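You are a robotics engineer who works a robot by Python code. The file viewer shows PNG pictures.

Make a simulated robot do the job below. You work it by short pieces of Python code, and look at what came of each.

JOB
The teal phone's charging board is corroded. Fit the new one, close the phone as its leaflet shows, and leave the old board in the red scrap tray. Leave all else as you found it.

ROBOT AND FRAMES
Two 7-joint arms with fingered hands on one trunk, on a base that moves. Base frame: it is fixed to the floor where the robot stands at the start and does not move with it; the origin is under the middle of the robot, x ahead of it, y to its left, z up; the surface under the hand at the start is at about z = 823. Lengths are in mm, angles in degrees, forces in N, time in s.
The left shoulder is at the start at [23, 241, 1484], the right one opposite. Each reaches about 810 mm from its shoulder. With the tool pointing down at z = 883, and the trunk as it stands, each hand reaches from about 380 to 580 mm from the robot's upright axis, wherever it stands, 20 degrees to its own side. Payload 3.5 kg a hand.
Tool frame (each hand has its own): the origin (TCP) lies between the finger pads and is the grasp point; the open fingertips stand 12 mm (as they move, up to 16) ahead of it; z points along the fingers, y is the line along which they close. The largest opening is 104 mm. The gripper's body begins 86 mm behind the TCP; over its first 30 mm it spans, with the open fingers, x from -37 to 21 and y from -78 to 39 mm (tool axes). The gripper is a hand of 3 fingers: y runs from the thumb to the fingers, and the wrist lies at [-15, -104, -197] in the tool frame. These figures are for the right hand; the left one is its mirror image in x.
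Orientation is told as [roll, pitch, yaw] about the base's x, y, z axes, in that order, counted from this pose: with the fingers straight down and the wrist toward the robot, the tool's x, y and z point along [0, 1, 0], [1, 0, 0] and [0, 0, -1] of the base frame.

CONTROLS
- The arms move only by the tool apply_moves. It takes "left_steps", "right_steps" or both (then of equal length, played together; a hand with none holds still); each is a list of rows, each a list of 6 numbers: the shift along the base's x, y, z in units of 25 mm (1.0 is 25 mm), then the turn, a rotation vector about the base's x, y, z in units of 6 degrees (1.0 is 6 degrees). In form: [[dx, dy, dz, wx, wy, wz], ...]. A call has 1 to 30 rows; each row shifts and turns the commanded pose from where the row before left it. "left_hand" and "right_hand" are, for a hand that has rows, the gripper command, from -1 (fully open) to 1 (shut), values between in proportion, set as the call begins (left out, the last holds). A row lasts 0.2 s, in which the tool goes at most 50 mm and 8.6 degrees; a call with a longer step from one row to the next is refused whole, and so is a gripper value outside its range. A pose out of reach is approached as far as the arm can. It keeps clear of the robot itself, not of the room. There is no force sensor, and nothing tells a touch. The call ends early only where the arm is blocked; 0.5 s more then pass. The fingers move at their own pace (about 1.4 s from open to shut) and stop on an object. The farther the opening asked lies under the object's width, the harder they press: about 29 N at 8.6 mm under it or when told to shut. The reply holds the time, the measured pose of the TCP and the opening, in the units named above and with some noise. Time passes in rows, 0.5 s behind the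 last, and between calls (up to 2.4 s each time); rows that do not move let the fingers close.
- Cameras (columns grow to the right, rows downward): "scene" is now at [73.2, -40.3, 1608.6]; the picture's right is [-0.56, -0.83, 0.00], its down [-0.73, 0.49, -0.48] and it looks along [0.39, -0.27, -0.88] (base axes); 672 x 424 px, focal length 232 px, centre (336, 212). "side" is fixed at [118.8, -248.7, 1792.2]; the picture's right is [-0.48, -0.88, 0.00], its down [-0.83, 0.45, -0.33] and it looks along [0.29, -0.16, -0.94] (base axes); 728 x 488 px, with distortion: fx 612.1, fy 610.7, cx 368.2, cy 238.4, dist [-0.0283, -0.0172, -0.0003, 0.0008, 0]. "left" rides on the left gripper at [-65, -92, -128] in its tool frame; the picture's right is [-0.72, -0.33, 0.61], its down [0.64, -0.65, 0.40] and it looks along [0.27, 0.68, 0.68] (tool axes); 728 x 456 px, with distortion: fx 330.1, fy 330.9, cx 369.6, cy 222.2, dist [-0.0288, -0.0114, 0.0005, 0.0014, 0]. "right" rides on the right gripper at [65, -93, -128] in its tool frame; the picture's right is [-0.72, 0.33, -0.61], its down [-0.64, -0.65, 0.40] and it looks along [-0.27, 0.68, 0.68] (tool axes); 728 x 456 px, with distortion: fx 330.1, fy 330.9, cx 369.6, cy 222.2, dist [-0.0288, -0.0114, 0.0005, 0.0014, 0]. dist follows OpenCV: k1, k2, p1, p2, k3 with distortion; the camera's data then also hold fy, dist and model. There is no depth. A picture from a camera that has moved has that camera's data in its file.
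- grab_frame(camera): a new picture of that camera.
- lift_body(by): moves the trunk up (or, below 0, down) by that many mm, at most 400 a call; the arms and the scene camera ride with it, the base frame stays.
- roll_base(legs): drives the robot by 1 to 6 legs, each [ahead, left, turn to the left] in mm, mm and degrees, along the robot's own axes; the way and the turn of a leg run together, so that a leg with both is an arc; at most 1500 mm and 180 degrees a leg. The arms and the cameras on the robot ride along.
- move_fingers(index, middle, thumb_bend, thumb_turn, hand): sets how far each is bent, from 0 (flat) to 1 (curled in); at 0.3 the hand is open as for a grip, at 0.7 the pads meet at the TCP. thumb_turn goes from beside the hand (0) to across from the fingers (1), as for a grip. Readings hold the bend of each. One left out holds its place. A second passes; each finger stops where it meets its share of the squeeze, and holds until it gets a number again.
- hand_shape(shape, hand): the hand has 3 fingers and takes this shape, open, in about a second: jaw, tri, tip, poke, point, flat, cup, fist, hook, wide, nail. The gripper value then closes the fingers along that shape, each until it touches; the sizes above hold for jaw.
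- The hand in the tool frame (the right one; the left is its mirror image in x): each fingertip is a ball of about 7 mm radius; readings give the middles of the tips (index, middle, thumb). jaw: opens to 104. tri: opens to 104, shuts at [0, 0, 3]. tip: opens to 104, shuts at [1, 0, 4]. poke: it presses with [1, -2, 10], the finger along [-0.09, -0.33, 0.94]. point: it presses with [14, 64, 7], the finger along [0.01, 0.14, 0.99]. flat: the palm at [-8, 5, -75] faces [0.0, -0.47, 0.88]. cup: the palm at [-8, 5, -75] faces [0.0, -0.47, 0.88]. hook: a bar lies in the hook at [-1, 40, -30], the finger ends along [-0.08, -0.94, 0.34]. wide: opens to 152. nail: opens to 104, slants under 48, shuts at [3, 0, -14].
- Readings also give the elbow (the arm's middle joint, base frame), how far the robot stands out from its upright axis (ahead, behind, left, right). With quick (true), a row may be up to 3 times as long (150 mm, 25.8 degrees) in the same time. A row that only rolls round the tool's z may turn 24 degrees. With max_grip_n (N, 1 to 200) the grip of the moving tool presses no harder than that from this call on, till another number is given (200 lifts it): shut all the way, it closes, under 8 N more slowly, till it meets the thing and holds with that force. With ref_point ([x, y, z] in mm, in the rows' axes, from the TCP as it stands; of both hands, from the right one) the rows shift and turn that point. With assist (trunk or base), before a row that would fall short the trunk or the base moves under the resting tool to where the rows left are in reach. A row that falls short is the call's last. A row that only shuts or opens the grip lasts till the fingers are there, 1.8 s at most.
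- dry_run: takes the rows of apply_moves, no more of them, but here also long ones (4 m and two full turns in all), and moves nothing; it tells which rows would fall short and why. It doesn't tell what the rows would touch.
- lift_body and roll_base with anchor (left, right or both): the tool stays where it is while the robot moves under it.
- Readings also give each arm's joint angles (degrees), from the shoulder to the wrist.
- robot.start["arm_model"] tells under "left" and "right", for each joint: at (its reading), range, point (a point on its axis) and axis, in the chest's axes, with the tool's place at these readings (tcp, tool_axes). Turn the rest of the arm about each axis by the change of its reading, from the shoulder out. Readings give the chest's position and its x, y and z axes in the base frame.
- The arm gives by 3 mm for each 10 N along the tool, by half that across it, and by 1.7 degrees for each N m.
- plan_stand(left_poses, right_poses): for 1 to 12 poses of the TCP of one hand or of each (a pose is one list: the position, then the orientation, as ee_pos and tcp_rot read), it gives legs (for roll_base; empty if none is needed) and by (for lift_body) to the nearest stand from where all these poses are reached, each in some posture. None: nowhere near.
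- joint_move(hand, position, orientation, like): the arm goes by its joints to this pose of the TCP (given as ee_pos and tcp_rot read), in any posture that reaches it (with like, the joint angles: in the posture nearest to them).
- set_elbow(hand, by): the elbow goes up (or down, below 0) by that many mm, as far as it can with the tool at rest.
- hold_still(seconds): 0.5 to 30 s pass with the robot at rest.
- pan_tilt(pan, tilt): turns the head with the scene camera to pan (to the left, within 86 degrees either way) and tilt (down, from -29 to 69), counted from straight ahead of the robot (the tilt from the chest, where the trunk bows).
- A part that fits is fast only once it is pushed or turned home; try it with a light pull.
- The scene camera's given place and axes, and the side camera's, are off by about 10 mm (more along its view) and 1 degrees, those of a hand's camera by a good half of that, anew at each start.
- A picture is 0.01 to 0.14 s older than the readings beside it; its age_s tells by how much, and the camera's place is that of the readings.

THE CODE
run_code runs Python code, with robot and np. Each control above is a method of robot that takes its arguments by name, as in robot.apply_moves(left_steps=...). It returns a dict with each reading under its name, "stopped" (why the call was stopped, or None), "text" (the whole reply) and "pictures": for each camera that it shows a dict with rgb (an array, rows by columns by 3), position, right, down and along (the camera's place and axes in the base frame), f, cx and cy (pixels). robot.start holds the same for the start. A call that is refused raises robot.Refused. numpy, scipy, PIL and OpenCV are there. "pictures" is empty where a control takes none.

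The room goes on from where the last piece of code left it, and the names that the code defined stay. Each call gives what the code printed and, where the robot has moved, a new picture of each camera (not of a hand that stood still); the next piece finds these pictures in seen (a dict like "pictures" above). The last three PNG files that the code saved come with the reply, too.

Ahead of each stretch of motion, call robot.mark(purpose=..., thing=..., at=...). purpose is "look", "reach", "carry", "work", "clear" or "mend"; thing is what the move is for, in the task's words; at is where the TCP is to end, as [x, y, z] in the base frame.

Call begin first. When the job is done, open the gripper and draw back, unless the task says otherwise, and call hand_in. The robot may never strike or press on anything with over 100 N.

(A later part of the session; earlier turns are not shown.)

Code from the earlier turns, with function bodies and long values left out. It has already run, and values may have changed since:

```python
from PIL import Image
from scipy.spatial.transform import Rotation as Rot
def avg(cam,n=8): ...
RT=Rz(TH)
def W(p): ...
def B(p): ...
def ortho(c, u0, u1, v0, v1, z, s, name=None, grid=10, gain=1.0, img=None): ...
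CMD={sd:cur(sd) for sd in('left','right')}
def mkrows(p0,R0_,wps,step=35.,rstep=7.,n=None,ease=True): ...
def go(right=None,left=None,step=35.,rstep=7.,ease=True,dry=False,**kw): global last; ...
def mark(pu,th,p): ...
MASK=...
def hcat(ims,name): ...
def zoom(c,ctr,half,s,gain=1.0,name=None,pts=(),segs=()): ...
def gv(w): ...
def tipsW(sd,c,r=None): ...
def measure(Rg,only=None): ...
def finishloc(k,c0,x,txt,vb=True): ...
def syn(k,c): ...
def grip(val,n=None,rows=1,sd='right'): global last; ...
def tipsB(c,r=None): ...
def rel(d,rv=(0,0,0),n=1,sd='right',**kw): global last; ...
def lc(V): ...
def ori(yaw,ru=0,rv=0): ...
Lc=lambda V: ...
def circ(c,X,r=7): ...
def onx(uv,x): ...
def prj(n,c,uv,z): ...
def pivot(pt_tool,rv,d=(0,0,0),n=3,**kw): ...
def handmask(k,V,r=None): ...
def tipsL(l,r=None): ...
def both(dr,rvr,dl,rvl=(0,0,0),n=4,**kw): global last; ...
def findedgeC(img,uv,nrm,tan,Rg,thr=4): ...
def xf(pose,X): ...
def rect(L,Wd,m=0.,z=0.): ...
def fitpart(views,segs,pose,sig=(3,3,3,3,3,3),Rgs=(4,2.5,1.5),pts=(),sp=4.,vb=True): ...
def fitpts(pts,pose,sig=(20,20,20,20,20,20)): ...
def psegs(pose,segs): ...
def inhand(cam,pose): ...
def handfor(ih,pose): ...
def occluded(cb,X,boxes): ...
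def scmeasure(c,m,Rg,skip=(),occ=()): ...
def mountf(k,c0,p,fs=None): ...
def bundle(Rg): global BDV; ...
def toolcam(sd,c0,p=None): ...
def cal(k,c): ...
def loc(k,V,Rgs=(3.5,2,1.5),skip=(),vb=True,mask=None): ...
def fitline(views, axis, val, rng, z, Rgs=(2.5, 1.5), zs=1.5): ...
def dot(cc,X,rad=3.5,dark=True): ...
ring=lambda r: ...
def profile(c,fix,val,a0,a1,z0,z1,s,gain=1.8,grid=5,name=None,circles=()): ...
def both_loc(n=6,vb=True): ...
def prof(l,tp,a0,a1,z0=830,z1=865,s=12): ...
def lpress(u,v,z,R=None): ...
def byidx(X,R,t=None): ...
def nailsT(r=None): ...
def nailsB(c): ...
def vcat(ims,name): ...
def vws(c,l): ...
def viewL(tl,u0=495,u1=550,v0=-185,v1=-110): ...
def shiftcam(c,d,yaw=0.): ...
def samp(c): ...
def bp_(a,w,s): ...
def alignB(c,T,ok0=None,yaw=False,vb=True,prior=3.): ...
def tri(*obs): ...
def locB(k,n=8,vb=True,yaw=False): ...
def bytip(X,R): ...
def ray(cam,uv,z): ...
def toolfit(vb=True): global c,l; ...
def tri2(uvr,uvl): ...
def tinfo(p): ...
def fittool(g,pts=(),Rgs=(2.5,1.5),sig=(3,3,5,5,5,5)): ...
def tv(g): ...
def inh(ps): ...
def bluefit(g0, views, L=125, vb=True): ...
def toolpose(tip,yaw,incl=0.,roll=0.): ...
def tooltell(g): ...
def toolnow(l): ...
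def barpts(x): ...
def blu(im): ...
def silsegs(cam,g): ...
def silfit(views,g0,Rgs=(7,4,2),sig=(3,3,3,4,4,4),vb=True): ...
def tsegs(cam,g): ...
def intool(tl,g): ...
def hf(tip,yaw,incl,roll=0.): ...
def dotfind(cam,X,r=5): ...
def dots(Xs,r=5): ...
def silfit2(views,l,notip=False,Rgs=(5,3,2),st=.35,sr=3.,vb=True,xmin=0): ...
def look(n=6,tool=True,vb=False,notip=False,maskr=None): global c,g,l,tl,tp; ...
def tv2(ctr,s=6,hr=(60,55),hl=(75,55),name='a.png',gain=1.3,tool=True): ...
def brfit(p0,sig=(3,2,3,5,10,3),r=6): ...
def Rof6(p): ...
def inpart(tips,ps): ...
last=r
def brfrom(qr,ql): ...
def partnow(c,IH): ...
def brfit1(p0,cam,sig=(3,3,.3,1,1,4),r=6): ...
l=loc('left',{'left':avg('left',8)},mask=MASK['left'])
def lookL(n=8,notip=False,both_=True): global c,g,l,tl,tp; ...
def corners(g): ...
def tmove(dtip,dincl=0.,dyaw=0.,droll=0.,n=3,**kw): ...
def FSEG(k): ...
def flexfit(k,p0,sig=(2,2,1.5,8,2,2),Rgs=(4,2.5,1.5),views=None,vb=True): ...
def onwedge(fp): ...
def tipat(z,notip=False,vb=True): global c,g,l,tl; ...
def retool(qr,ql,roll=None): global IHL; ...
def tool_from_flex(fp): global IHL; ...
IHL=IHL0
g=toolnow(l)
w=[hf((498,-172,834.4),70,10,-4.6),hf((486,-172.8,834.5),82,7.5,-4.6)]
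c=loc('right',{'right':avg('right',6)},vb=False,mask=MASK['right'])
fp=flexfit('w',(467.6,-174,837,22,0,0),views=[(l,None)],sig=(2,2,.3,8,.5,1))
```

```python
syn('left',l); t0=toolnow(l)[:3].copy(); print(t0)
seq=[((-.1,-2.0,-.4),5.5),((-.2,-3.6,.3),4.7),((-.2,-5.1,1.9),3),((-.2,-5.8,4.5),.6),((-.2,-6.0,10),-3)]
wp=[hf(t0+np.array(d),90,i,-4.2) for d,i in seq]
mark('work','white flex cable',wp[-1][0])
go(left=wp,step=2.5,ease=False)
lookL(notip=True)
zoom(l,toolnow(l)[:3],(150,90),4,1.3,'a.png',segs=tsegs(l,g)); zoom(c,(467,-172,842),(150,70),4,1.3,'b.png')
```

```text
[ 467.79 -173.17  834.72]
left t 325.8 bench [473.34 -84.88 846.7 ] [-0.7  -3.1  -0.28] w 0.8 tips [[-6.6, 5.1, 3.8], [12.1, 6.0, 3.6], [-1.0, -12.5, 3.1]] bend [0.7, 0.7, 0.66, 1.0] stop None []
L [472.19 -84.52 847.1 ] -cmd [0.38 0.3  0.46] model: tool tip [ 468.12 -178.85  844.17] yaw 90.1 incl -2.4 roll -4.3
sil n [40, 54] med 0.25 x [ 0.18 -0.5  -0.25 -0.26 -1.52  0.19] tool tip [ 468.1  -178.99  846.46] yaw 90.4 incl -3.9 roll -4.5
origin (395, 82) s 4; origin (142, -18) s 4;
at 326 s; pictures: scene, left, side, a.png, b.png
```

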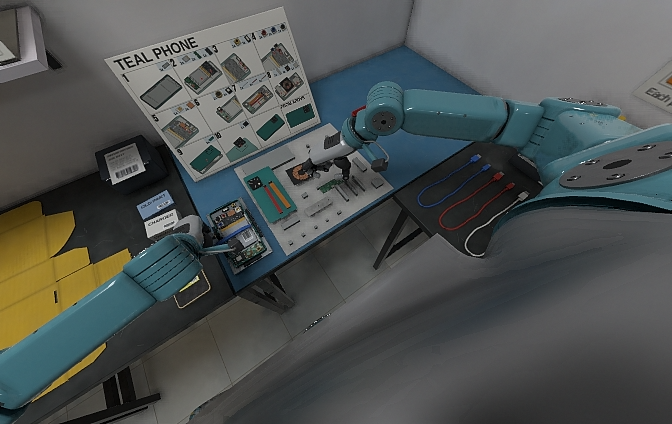

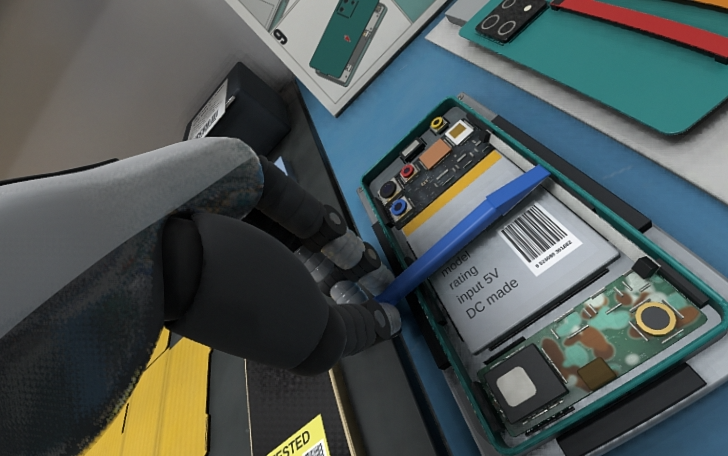

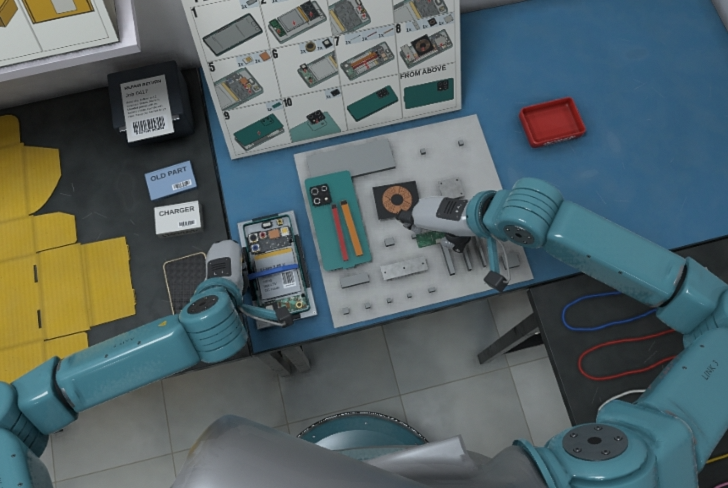

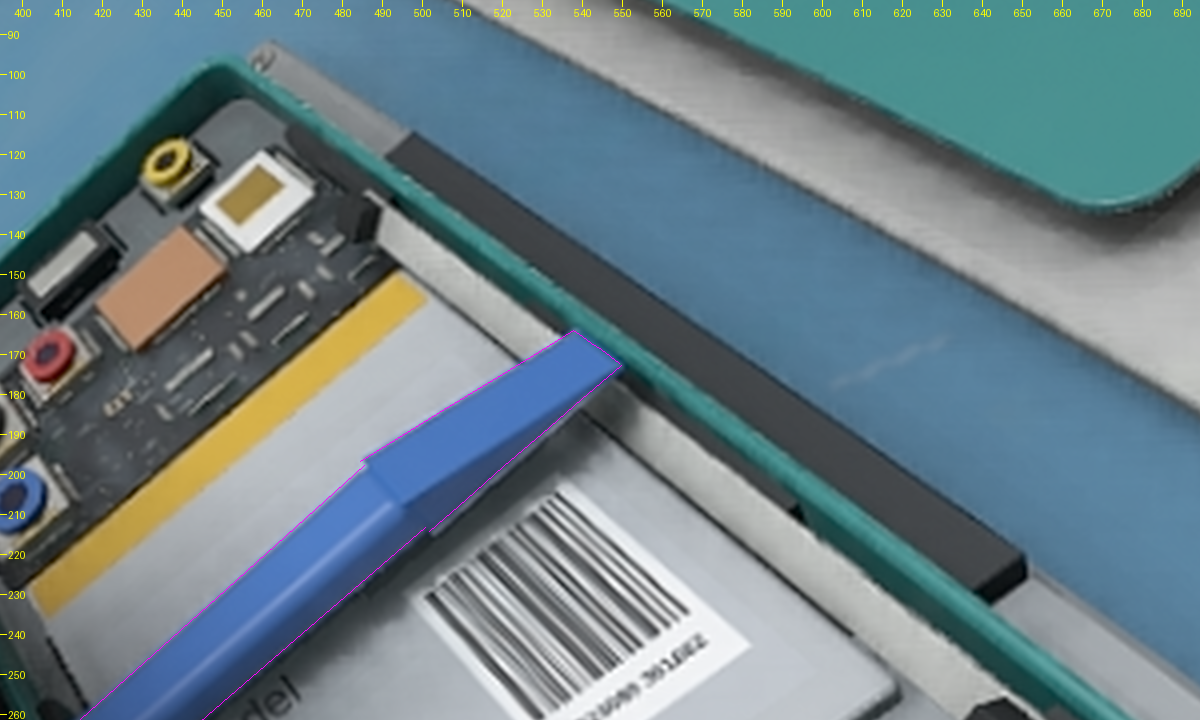

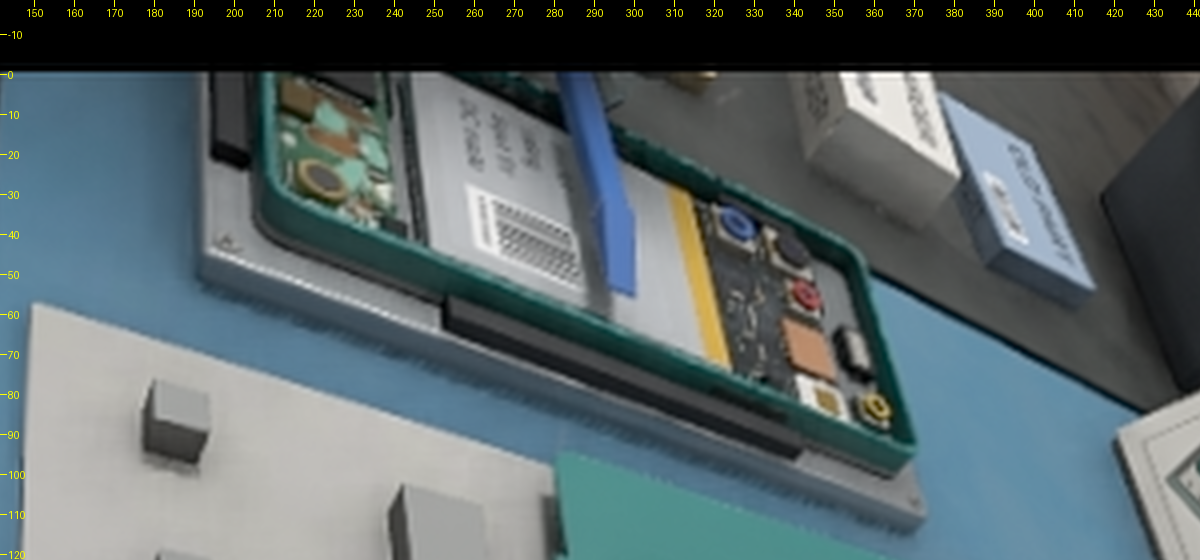

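```python
l2=loc('left',{'left':avg('left',16)},vb=False,mask=MASK['left'])
hcat([zoom(l2,(513,-175,835),(32,30),9,1.6),zoom(l2,(421,-175,835),(40,30),9,1.6)],'a.png')
ortho(l2,395,565,-195,-125,835.7,7,'b.png',gain=1.5)
zoom(l2,(460,-175,835),(130,100),5,1.6,'c.png')
```

```text
origin (454, 112) s 9; origin (599, 240) s 9; origin (427, 101) s 5;
at 326 s; pictures: a.png, b.png, c.png
```

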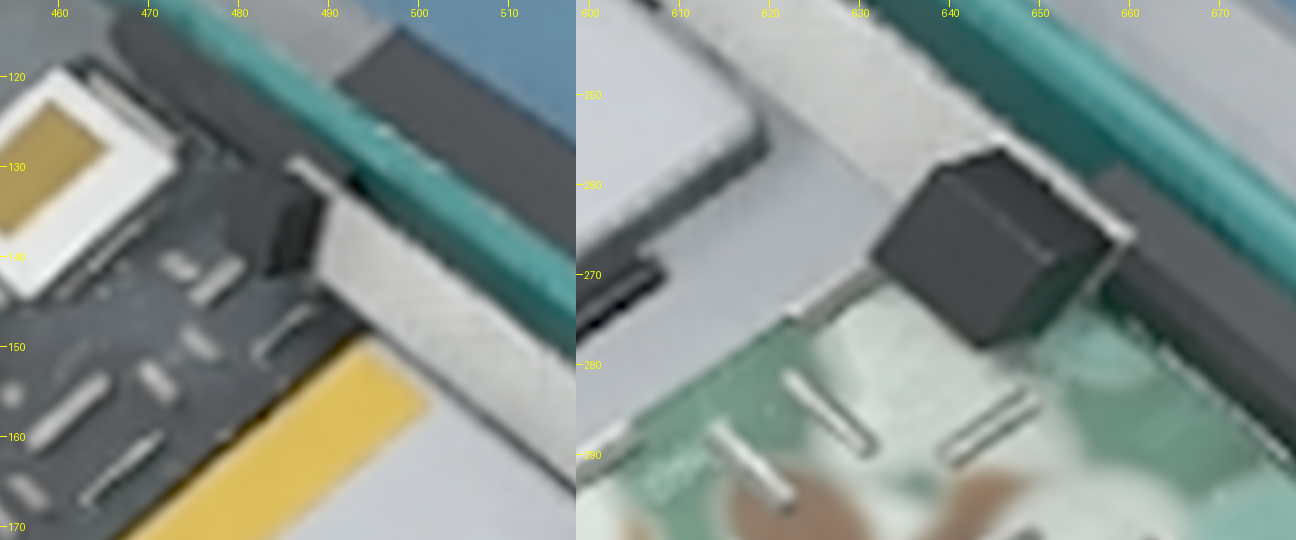

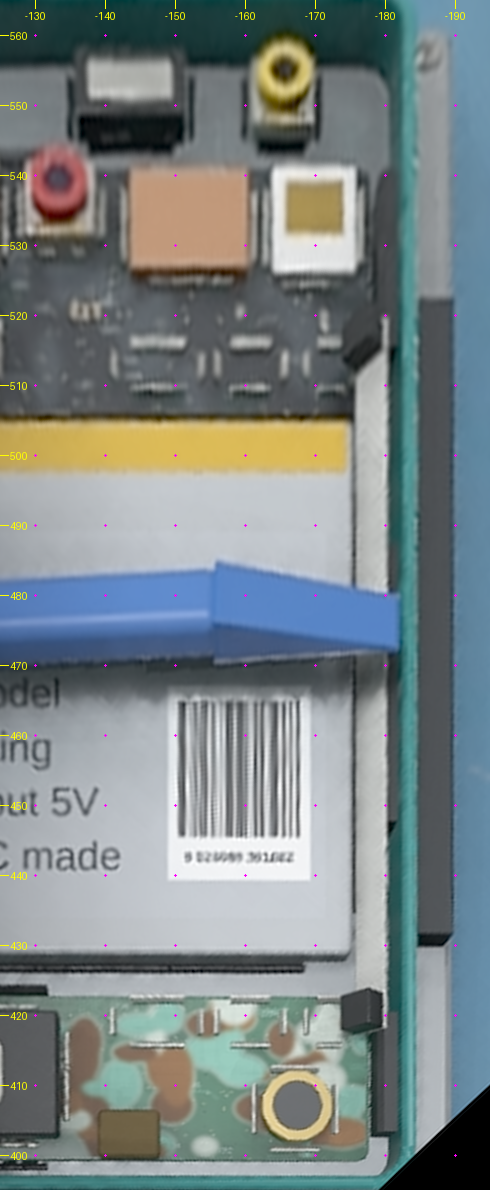

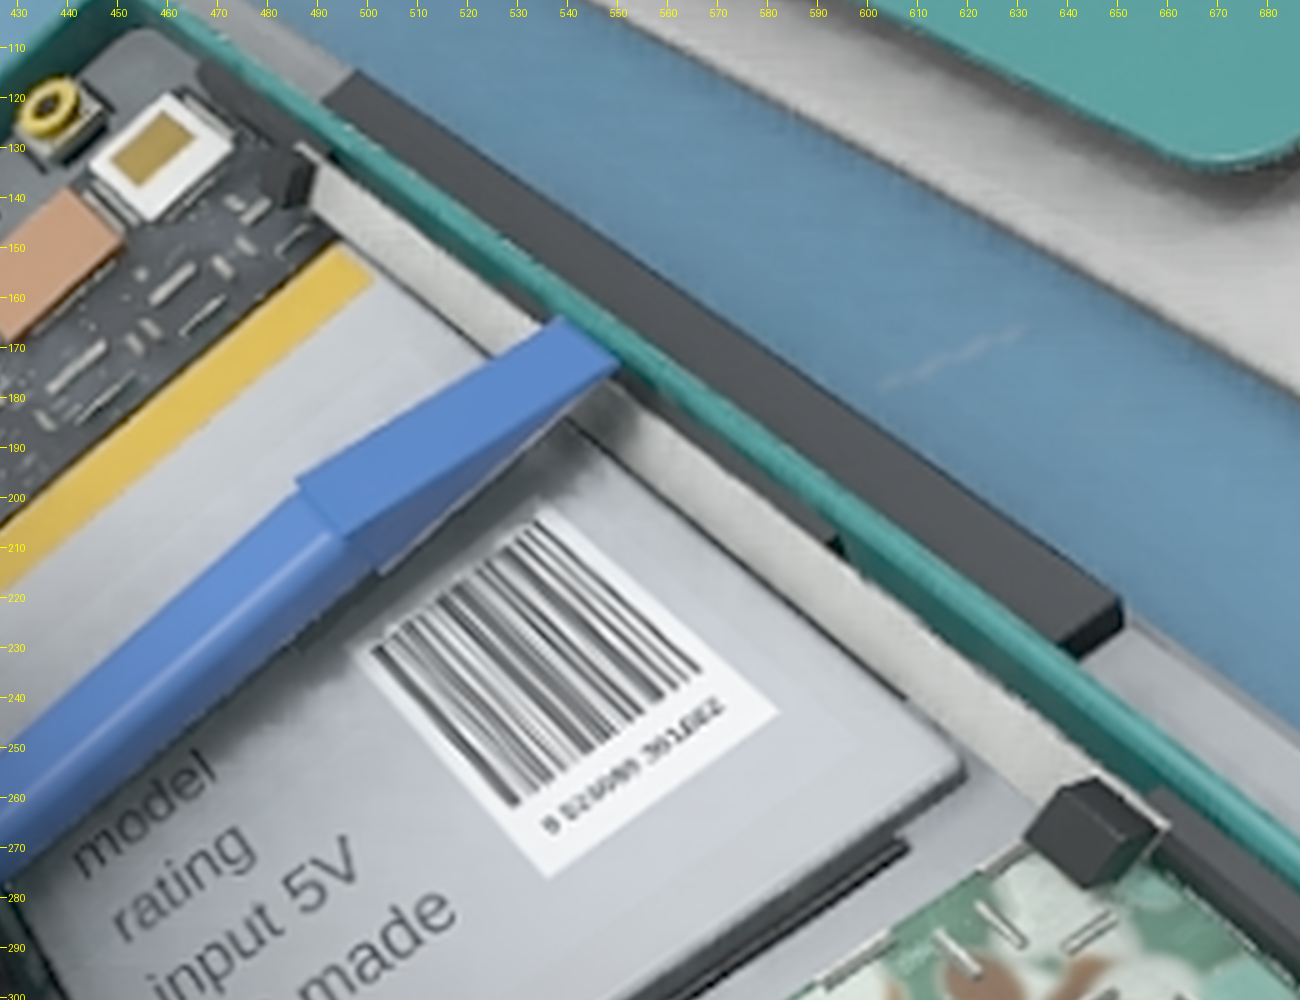

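```python
l=l2
# corner picks
for nm,uv in [('far top corner',(486,129.3)),('near top corner',(660,265.7)),('near plug a',(645.6,256)),('near plug b',(658,266.5)),('near plug c',(651,268.5)),('near plug d',(638,258.5)),('near plug e',(631,268)),('near plug f',(643.5,278.5))]:
    print(nm,[ray(l,uv,z).round(1).tolist() for z in (834,837,838)])
print(l['position'],B(l['position']))
def dryL(p,R):
    rows=mkrows(*CMD['left'],[(W(p),RT@R)],60.,12.,ease=False); t=robot.dry_run(left_steps=rows)['text']; return t
for inc in (45,55,65,75):
    p,R=hf((499,-179.5,838),90,inc,-4.5); print(inc,p,dryL(p,R)[:330])
print(last['left_joints'] if 'left_joints' in last else [k for k in last])
print([(j['range']) for j in robot.start['arm_model']['left']['joints']] if 'joints' in robot.start['arm_model']['left'] else robot.start['arm_model']['left'])
```

```text
far top corner [[521.5, -180.5, 834.0], [518.3, -179.7, 837.0], [517.2, -179.5, 838.0]]
near top corner [[418.7, -180.5, 834.0], [417.9, -179.7, 837.0], [417.6, -179.5, 838.0]]
near plug a [[423.7, -180.0, 834.0], [422.7, -179.3, 837.0], [422.4, -179.0, 838.0]]
near plug b [[418.9, -179.9, 834.0], [418.0, -179.2, 837.0], [417.7, -178.9, 838.0]]
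near plug c [[419.6, -178.0, 834.0], [418.7, -177.4, 837.0], [418.4, -177.1, 838.0]]
near plug d [[424.4, -177.8, 834.0], [423.4, -177.2, 837.0], [423.1, -176.9, 838.0]]
near plug e [[423.2, -174.1, 834.0], [422.2, -173.5, 837.0], [421.9, -173.3, 838.0]]
near plug f [[418.4, -174.2, 834.0], [417.5, -173.6, 837.0], [417.2, -173.4, 838.0]]
[ 329.71 -240.67  964.44] [ 380.29 -148.35  964.44]
45 [ 503.25 -117.78  909.39] every row is in reach
left fingertips at the last pose, as now bent (base frame): [[461.0, -248.0, 902.0], [466.0, -235.0, 916.0], [446.0, -239.0, 906.0]]
55 [ 503.25 -131.11  919.02] every row is in reach
left fingertips at the last pose, as now bent (base frame): [[458.0, -259.0, 911.0], [462.0, -250.0, 927.0], [443.0, -252.0, 916.0]]
65 [ 503.25 -145.92  926.19] every row is in reach
left fingertips at the last pose, as now bent (base frame): [[455.0, -272.0, 918.0], [458.0, -265.0, 936.0], [439.0, -266.0, 924.0]]
75 [ 503.25 -161.74  930.69] left hand would fall short: row 7 (row 7: joint 2, 6 at its end (1 is at the shoulder); short by 20.0 mm and 13.0 degrees; no clear posture reaches the last pose from here; it does with the base 0.0 mm ahead and -100.0 to the left; it does with the tool turned by [-1.0, -3.0, -15.0] degrees about the base axes; with assist the r
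['stopped', 'text', 'time_s', 'left_ee_pos', 'left_tcp_rot', 'left_width', 'left_shape', 'left_bend', 'left_fingertips', 'left_joint angles', 'left_elbow', 'right_ee_pos', 'right_tcp_rot', 'right_width', 'right_shape', 'right_bend', 'right_fingertips', 'right_joint angles', 'right_elbow', "left joints allow a turn about the tool's z of", 'trunk travel left (down, up)', 'robot x, y, heading', 'stands out', 'chest position', 'chest axes', 'head pan, tilt', 'pictures']
{'at': [3.1, 1.3, -62.98, 99.89, -29.85, -82.71, 62.67], 'range': [[-66.0, 170.0], [-23.0, 147.0], [-147.0, 147.0], [2.0, 144.0], [-164.0, 164.0], [-115.0, 115.0], [-172.0, 172.0]], 'point': [[20.0, 173.5, 0.0], [20.0, 240.5, 0.0], [24.9, 242.6, -90.3], [49.4, 221.8, -301.0], [92.2, 139.5, -313.5], [175.3, -27.3, -280.2], [208.7, -27.3, -323.9]], 'axis': [[0.0, -1.0, 0.0], [0.9985, 0.0, 0.0541], [-0.0541, -0.0227, 0.9983], [-0.889, -0.4543, -0.0585], [-0.4387, 0.8812, -0.1758], [-0.7056, -0.459, -0.5399], [-0.6076, -0.0001, 0.7942]], 'slides': [False, False, False, False, False, False, False], 'tcp': [281.2, -42.4, -476.7], 'tool_axes': [[0.0, 1.0, 0.0001], [1.0, 0.0, 0.0073], [0.0073, 0.0001, -1.0]]}
at 326 s; pictures: scene, side
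```

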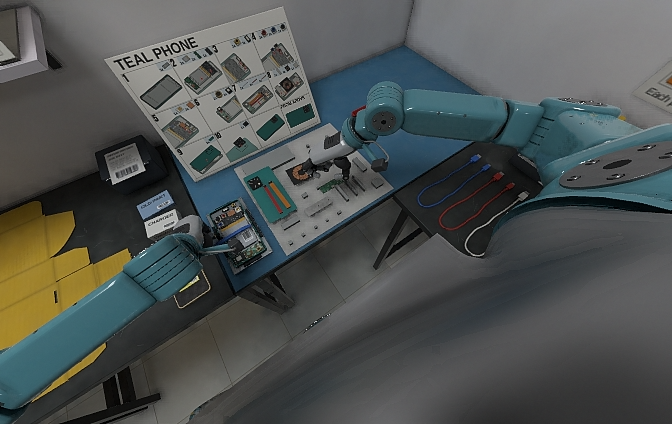

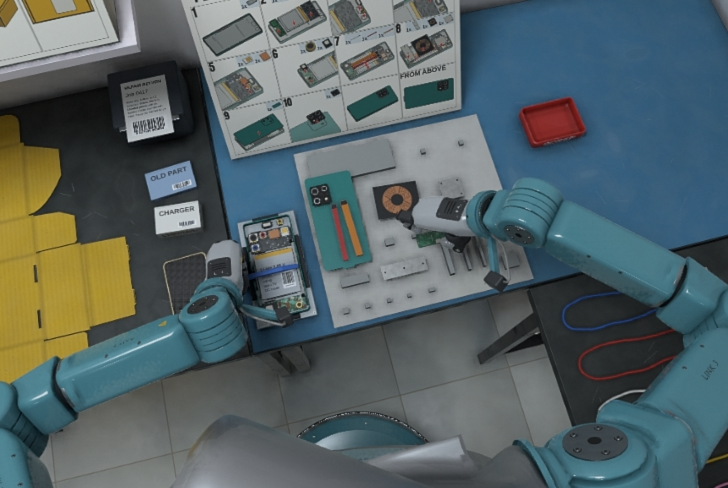

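```python
for inc in (66,70,73,76):
    p,R=hf((468,-177,842),90,inc,-4.5); print(inc,p,dryL(p,R)[:200].replace('\n',' '))
def blade(tip,al,be):
    R=Rot.from_euler('x',al,degrees=True)*Rot.from_euler('z',be,degrees=True)*Rot.from_matrix(Rof6(toolpose((0,0,0),90,0,-4.5)))
    return np.r_[tip,np.degrees(R.as_rotvec())]
tooltell(blade((468,-177,842),60,0))
for al in (75,80,85):
  for be in (-25,-12,12,25):
    p,R=handfor(IHL,blade((468,-177,842),al,be)); print(al,be,p,dryL(p,R)[:110].replace('\n',' '))
print(last['left_joint angles'],last['left_elbow'],B(last['left_elbow']),last["left joints allow a turn about the tool's z of"])
```

```text
66 [ 472.25 -144.96  930.77] left hand would fall short: row 6 (row 6: joint 2, 6 at its end (1 is at the shoulder); short by 8.0 mm and 5.0 degrees; no clear posture reaches the last pose from here; it does with the base -71.0 m
70 [ 472.25 -151.23  932.78] left hand would fall short: row 7 (row 7: joint 2, 6 at its end (1 is at the shoulder); short by 15.0 mm and 9.0 degrees; no clear posture reaches the last pose from here; it does with the base -71.0 
73 [ 472.25 -156.02  934.01] left hand would fall short: row 6, 7 (row 6: joint 2, 6 at its end (1 is at the shoulder); short by 3.0 mm and 2.0 degrees; no clear posture reaches the last pose from here; it does with the base -71.
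76 [ 472.25 -160.86  934.98] left hand would fall short: row 6, 7 (row 6: joint 2, 6 at its end (1 is at the shoulder); short by 7.0 mm and 4.0 degrees; no clear posture reaches the last pose from here; it does with the base -71.
tool tip [ 468. -177.  842.] yaw 90.0 incl 60.0 roll -2.2
75 -25 [ 511.63 -161.99  924.43] left hand would fall short: row 7 (row 7: joint 2, 6 at its end (1 is at the shoulder); short by 4.0 mm and 3.
75 -12 [ 491.73 -160.    931.84] left hand would fall short: row 7 (row 7: joint 2, 6 at its end (1 is at the shoulder); short by 11.0 mm and 8
75 12 [ 452.59 -159.54  933.55] left hand would fall short: row 6, 7 (row 6: joint 2, 6 at its end (1 is at the shoulder); short by 16.0 mm an
75 25 [ 432.07 -161.06  927.9 ] left hand would fall short: row 5, 6, 7 (row 5: joint 2, 6 at its end (1 is at the shoulder); short by 9.0 mm 
80 -25 [ 511.63 -169.23  925.43] left hand would fall short: row 8 (row 8: joint 2, 6 at its end (1 is at the shoulder); short by 13.0 mm and 9
80 -12 [ 491.73 -167.9   932.98] left hand would fall short: row 7 (row 7: joint 2, 6 at its end (1 is at the shoulder); short by 21.0 mm and 1
80 12 [ 452.59 -167.59  934.73] left hand would fall short: row 5, 6, 7 (row 5: joint 2, 6 at its end (1 is at the shoulder); short by 5.0 mm 
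80 25 [ 432.07 -168.61  928.96] left hand would fall short: row 6, 7, 8 (row 6: joint 2, 6 at its end (1 is at the shoulder); short by 19.0 mm
85 -25 [ 511.63 -176.53  925.79] left hand would fall short: row 7, 8 (row 7: joint 2, 6 at its end (1 is at the shoulder); short by 8.0 mm and
85 -12 [ 491.73 -175.86  933.43] left hand would fall short: row 7, 8 (row 7: joint 2, 6 at its end (1 is at the shoulder); short by 13.0 mm an
85 12 [ 452.59 -175.71  935.19] left hand would fall short: row 6, 7, 8 (row 6: joint 2, 6 at its end (1 is at the shoulder); short by 15.0 mm
85 25 [ 432.07 -176.22  929.37] left hand would fall short: row 5, 6, 7, 8 (row 5: joint 2, 6 at its end (1 is at the shoulder); short by 7.0 
[56.8, 30.9, -83.0, 115.5, 13.7, -85.0, 82.5] [333.3, 124.0, 1047.2] [ 290.51  205.11 1047.2 ] [70.0, -90.0]
at 326 s; pictures: scene, side
```

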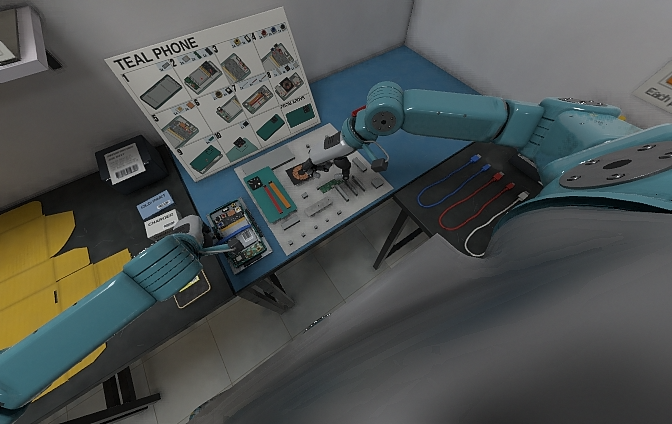

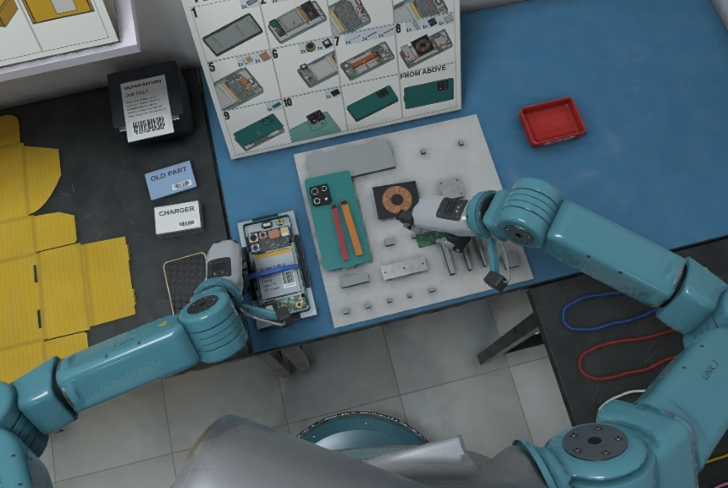

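```python
def handpts(p,R,left):
    s=-1 if left else 1
    P=[(0,0,0,15),(0,35,-40,25),(0,-40,-50,25),(-8*s,10,-100,35),(-8*s,-45,-100,40),(-12*s,-75,-150,45),(-15*s,-104,-197,60),(65*s,-93,-128,30),(30*s,-90,-150,30)]
    P=np.array(P,float); return P[:,:3]@R.T+p,P[:,3]
def hclear(L,Rr):
    a,ra=handpts(*L,True); b,rb=handpts(*Rr,False); D=np.linalg.norm(a[:,None]-b[None],axis=2)-ra[:,None]-rb[None]; i=np.unravel_index(D.argmin(),D.shape); return D.min().round(0),i,a[i[0]].round(0),b[i[1]].round(0)
def cmdB(k): return B(CMD[k][0]),RT.T@CMD[k][1]
for u,al,be in [(475,62,-15),(475,66,-25),(475,68,-30),(475,70,-35),(475,74,-40)]:
    L=handfor(IHL,blade((u,-181,837),al,be)); print(u,al,be,L[0],dryL(*L)[:60].replace('\n',' '),hclear(L,cmdB('right')),'cam',handpts(*L,True)[0][7].round(0))
    L=handfor(IHL,blade((u,-181,837),al+4,be)); print('   +4:',dryL(*L)[:100].replace('\n',' '))
print(B(last['right_elbow']))
```

```text
475 62 -15 [ 503.47 -144.87  919.51] every row is in reach left fingertips at the last pose, as n (np.float64(35.0), (np.int64(6), np.int64(3)), array([ 396., -296., 1044.]), array([ 463., -392.,  990.])) cam [ 389. -270.  941.]
   +4: every row is in reach left fingertips at the last pose, as now bent (base frame): [[452.0, -277.0, 9
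475 66 -25 [ 518.63 -153.28  916.07] every row is in reach left fingertips at the last pose, as n (np.float64(18.0), (np.int64(6), np.int64(3)), array([ 419., -305., 1046.]), array([ 463., -392.,  990.])) cam [ 399. -271.  948.]
   +4: every row is in reach left fingertips at the last pose, as now bent (base frame): [[463.0, -287.0, 9
475 68 -30 [ 525.74 -157.6   913.17] every row is in reach left fingertips at the last pose, as n (np.float64(9.0), (np.int64(6), np.int64(3)), array([ 432., -311., 1046.]), array([ 463., -392.,  990.])) cam [ 405. -273.  950.]
   +4: left hand would fall short: row 7 (row 7: joint 2 at its end (1 is at the shoulder); short by 3.0 mm
475 70 -35 [ 532.47 -161.89  909.5 ] every row is in reach left fingertips at the last pose, as n (np.float64(-0.0), (np.int64(6), np.int64(3)), array([ 445., -317., 1044.]), array([ 463., -392.,  990.])) cam [ 411. -275.  953.]
   +4: left hand would fall short: row 7 (row 7: joint 2 at its end (1 is at the shoulder); short by 10.0 m
475 74 -40 [ 538.76 -168.45  905.57] left hand would fall short: row 8 (row 8: joint 2 at its end (np.float64(-17.0), (np.int64(6), np.int64(3)), array([ 458., -330., 1036.]), array([ 463., -392.,  990.])) cam [ 418. -281.  951.]
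   +4: left hand would fall short: row 7, 8 (row 7: joint 2 at its end (1 is at the shoulder); short by 4.0
[ 181.21 -665.9  1094.8 ]
at 326 s; pictures: scene, side
```

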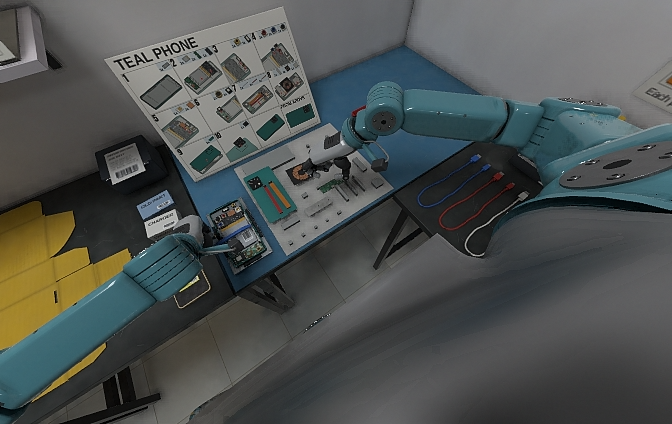

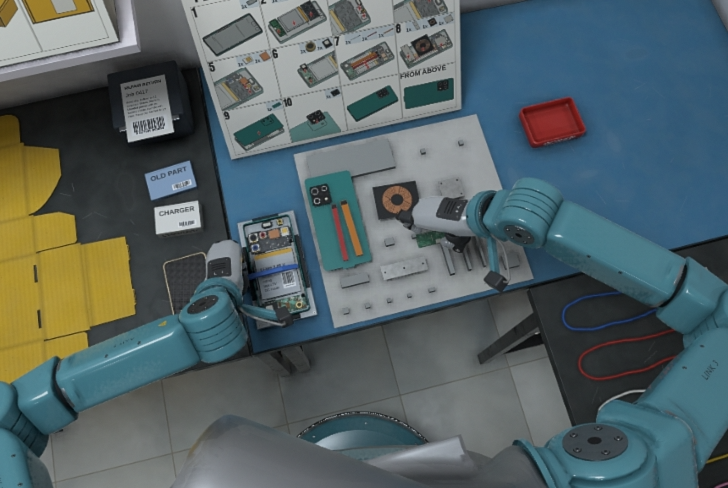

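```python
pr,Rr=cmdB('right')
wp=[handfor(IHL,blade((471,-177,852),20,-6)),handfor(IHL,blade((474,-177,851),45,-13)),handfor(IHL,blade((474,-177,847),65,-18))]
mark('mend','white flex cable',wp[-1][0])
go(left=wp,right=[(pr+[0,-30,0],Rr)],step=30,rstep=7.5)
print(last['left_joint angles'],last['left_elbow'])
V={k:avg(k,8) for k in('right','left')}
Image.fromarray(V['left']['rgb']).save('a.png')
```

```text
right t 328.3 bench [ 450.02 -424.54  886.5 ] [-0.   -0.3  49.52] w 31.5 tips [[1.4, 23.0, -14.1], [-9.1, -3.5, -46.2], [1.3, -24.1, -14.7]] bend [0.7, 0.93, 0.5, 1.0] stop None []
left t 328.3 bench [ 509.16 -148.33  930.1 ] [ 65.3   15.6  -10.78] w 0.8 tips [[-6.6, 5.1, 3.8], [12.1, 6.0, 3.6], [-1.0, -12.5, 3.1]] bend [0.7, 0.7, 0.67, 1.0] stop None []
[78.2, -17.0, -103.1, 64.0, 28.8, -114.8, 36.1] [325.2, -125.9, 1124.6]
at 328 s; pictures: scene, right, left, side, a.png
```

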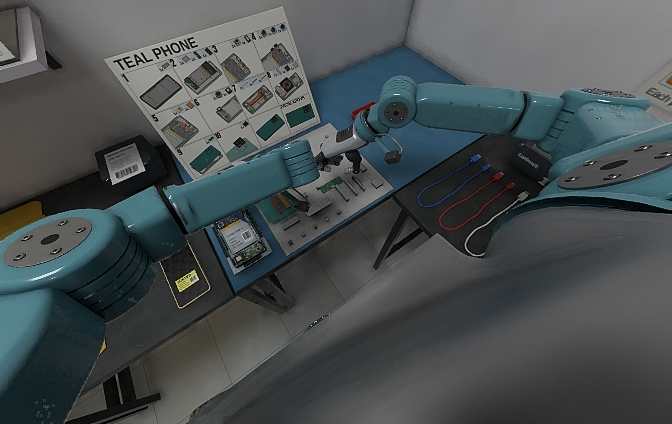

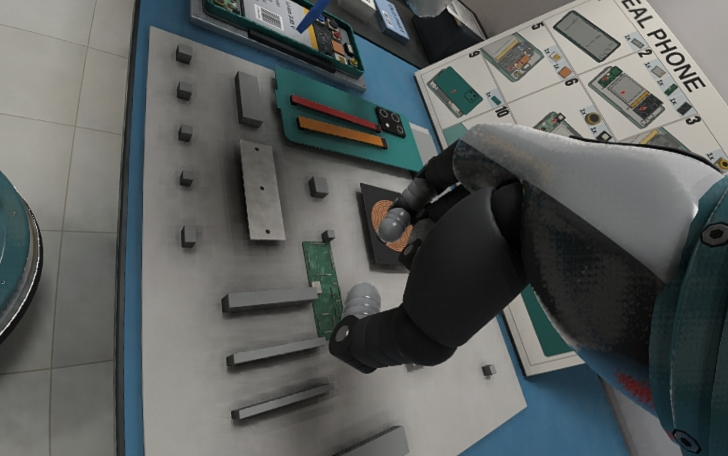

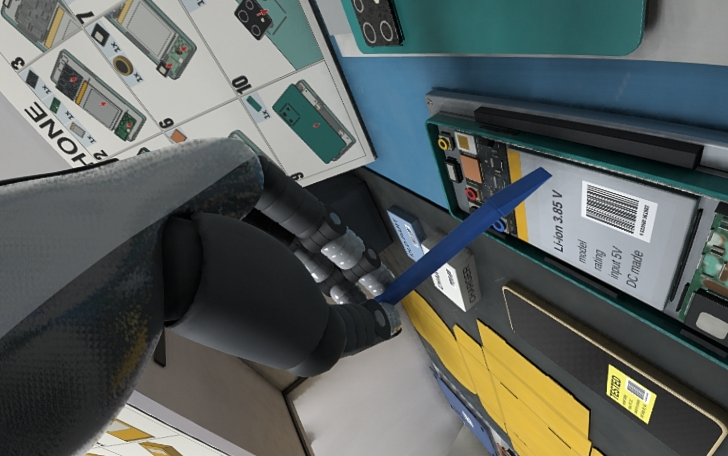

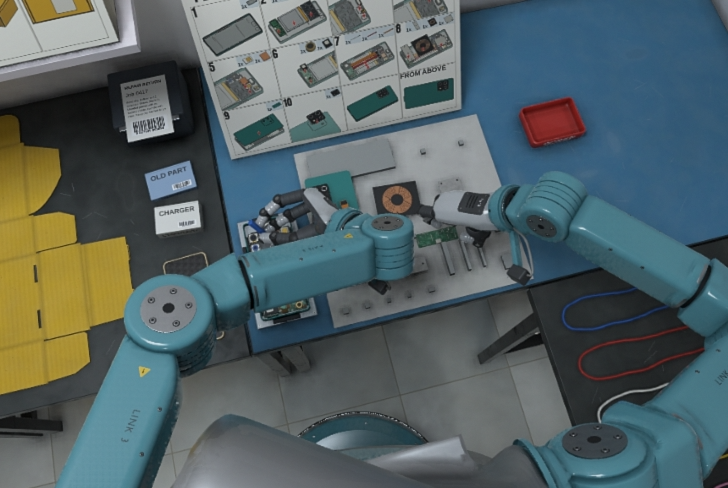

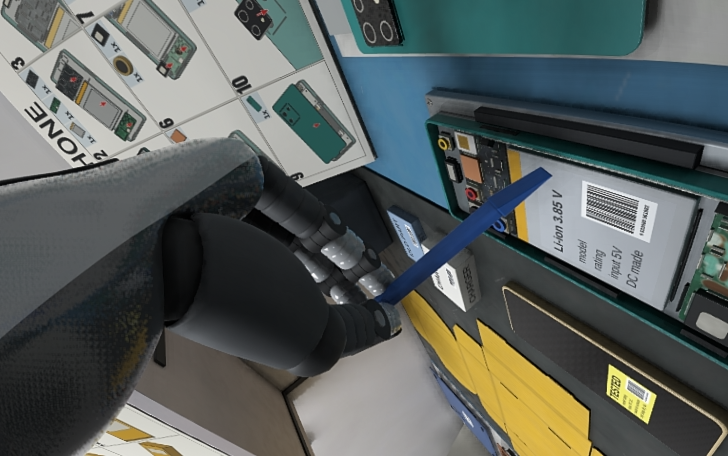

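```python
look(8,vb=True)
tooltell(toolnow(l)); print(corners(toolnow(l)),corners(g))
wall=[((400,-180.8,840.5),(555,-180.8,840.5)),((400,-183.1,840.5),(555,-183.1,840.5))]
zoom(l,(474,-175,840),(150,70),4,1.5,'a.png',segs=tsegs(l,g)+wall); zoom(c,(474,-175,843),(80,40),7,1.5,'b.png',segs=tsegs(c,g)+wall)
```

```text
right n 112 med 0.11 sd [0.17 0.16 0.08] TCP [ 450.33 -424.93  888.46] [-0.09 -0.34 49.59] -cmd [ 0.33  0.07 -1.54]
left n 22 med 0.11 sd [0.22 0.15 0.2 ] TCP [ 507.74 -147.9   930.66] [ 65.27  15.6  -10.79] -cmd [ 0.62 -1.99  0.83]
R [ 450.33 -424.93  888.46] idx [ 464.1  -406.56  902.69] th [ 433.65 -442.49  903.02] | L [ 507.74 -147.9   930.66] -cmd [ 0.62 -1.99  0.83]
sil n [20, 59] med 0.19 x [ 0.46 -0.19 -0.36  0.51 -0.25  0.11] tool tip [ 474.52 -178.59  847.19] yaw 52.5 incl 59.8 roll -17.9
tool tip [ 474.64 -178.35  847.58] yaw 52.0 incl 59.9 roll -18.2
[[ 478.01 -178.55  846.47]
 [ 471.28 -178.15  848.69]] [[ 477.89 -178.81  846.1 ]
 [ 471.15 -178.36  848.28]]
origin (409, 99) s 4; origin (215, -8) s 7;
at 328 s; pictures: a.png, b.png
```

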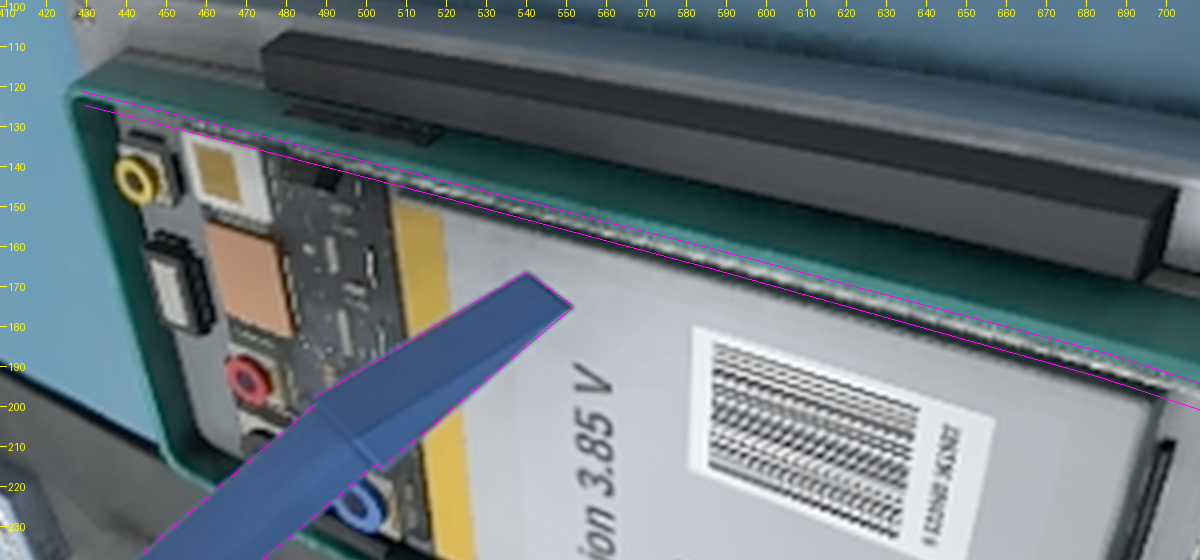

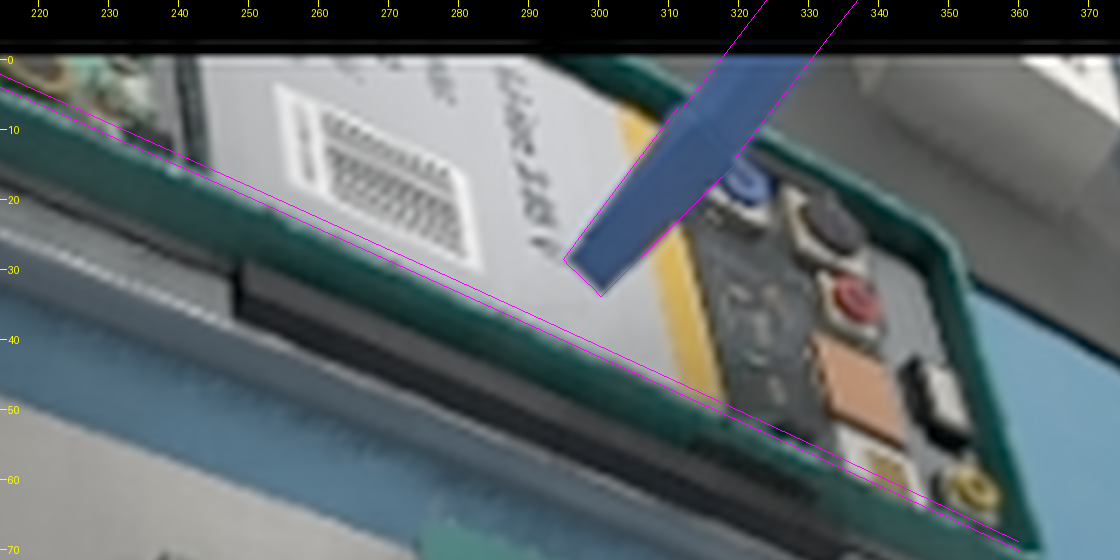

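```python
def lk(nm='a.png',notip=False):
    look(8,notip=notip); print('model corner',corners(toolnow(l))[0],'fit',corners(g)[0])
    vcat([zoom(l,(470,-177,839),(150,45),4,1.5,segs=tsegs(l,g)),zoom(c,(474,-175,843),(100,30),6,1.5,segs=tsegs(c,g))],nm)
rel((0,0,-6.9),n=2,sd='left'); lk()
```

```text
left t 329.1 bench [ 507.72 -146.02  921.9 ] [ 65.2   15.6  -10.78] w 0.8 tips [[-6.6, 5.1, 3.8], [12.1, 6.0, 3.6], [-1.0, -12.5, 3.1]] bend [0.7, 0.7, 0.67, 1.0] stop None []
R [ 450.1  -424.67  888.2 ] idx [ 463.88 -406.28  902.42] th [ 433.44 -442.23  902.77] | L [ 508.61 -146.79  922.82] -cmd [ 1.48 -0.87 -0.11]
sil n [24, 61] med 0.22 x [ 0.08 -0.22 -0.3   0.49 -1.47 -0.97] tool tip [ 473.87 -179.23  841.1 ] yaw 52.3 incl 58.1 roll -18.9
model corner [ 478.83 -177.54  838.69] fit [ 477.22 -179.49  839.95]
origin (409, 130) s 4; origin (195, 2) s 6;
at 329 s; pictures: scene, left, side, a.png
```

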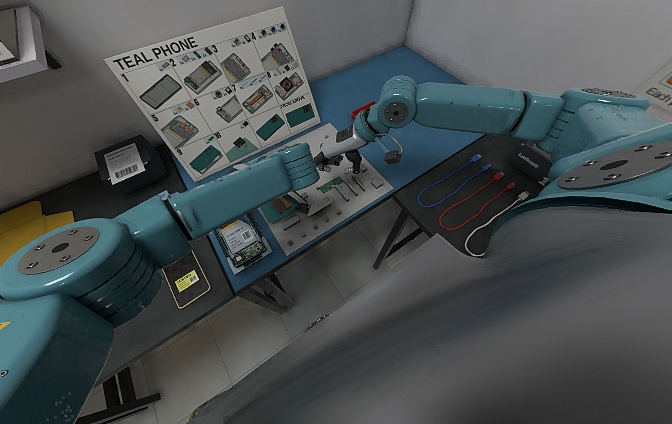

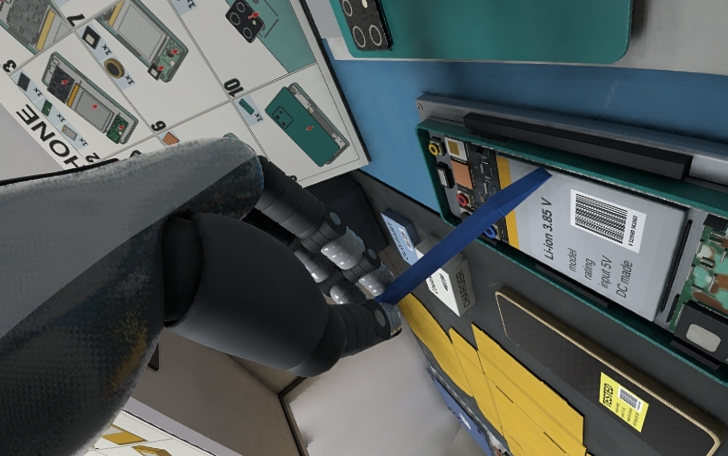

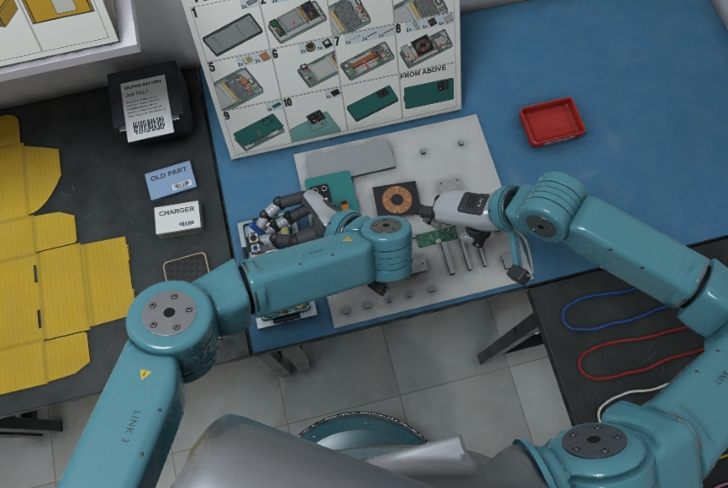

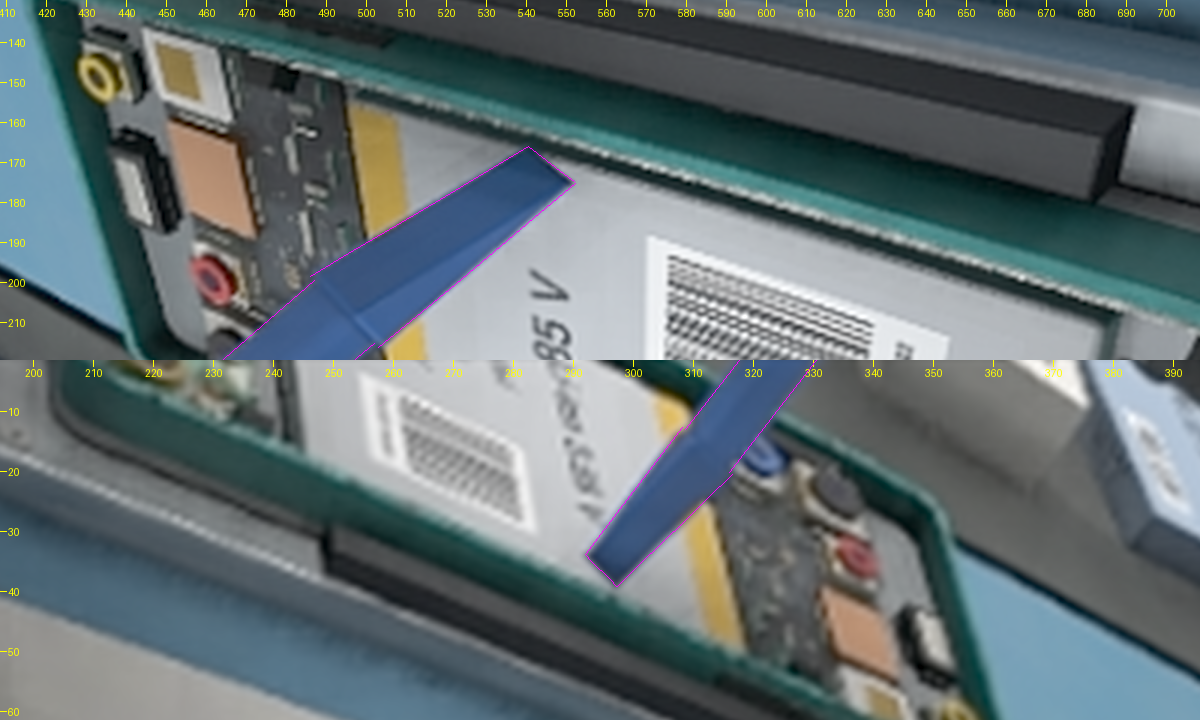

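```python
rel((0,-3.6,0.3),n=2,sd='left'); lk()
```

```text
left t 329.8 bench [ 507.96 -150.82  923.4 ] [ 65.2   15.5  -10.88] w 0.8 tips [[-6.6, 5.1, 3.8], [12.1, 6.0, 3.6], [0.2, -11.7, 3.3]] bend [0.7, 0.7, 0.67, 1.0] stop None []
R [ 450.25 -424.73  888.44] idx [ 464.02 -406.35  902.66] th [ 433.58 -442.29  903.01] | L [ 508.17 -150.12  923.66] -cmd [ 1.04 -0.6   0.43]
sil n [27, 58] med 0.21 x [ 0.05 -0.27 -0.28  0.43 -1.59 -1.25] tool tip [ 473.05 -182.73  842.19] yaw 52.1 incl 57.8 roll -19.1
model corner [ 478.47 -180.89  839.51] fit [ 476.39 -183.    841.03]
origin (410, 136) s 4; origin (195, 2) s 6;
at 330 s; pictures: scene, left, side, a.png
```

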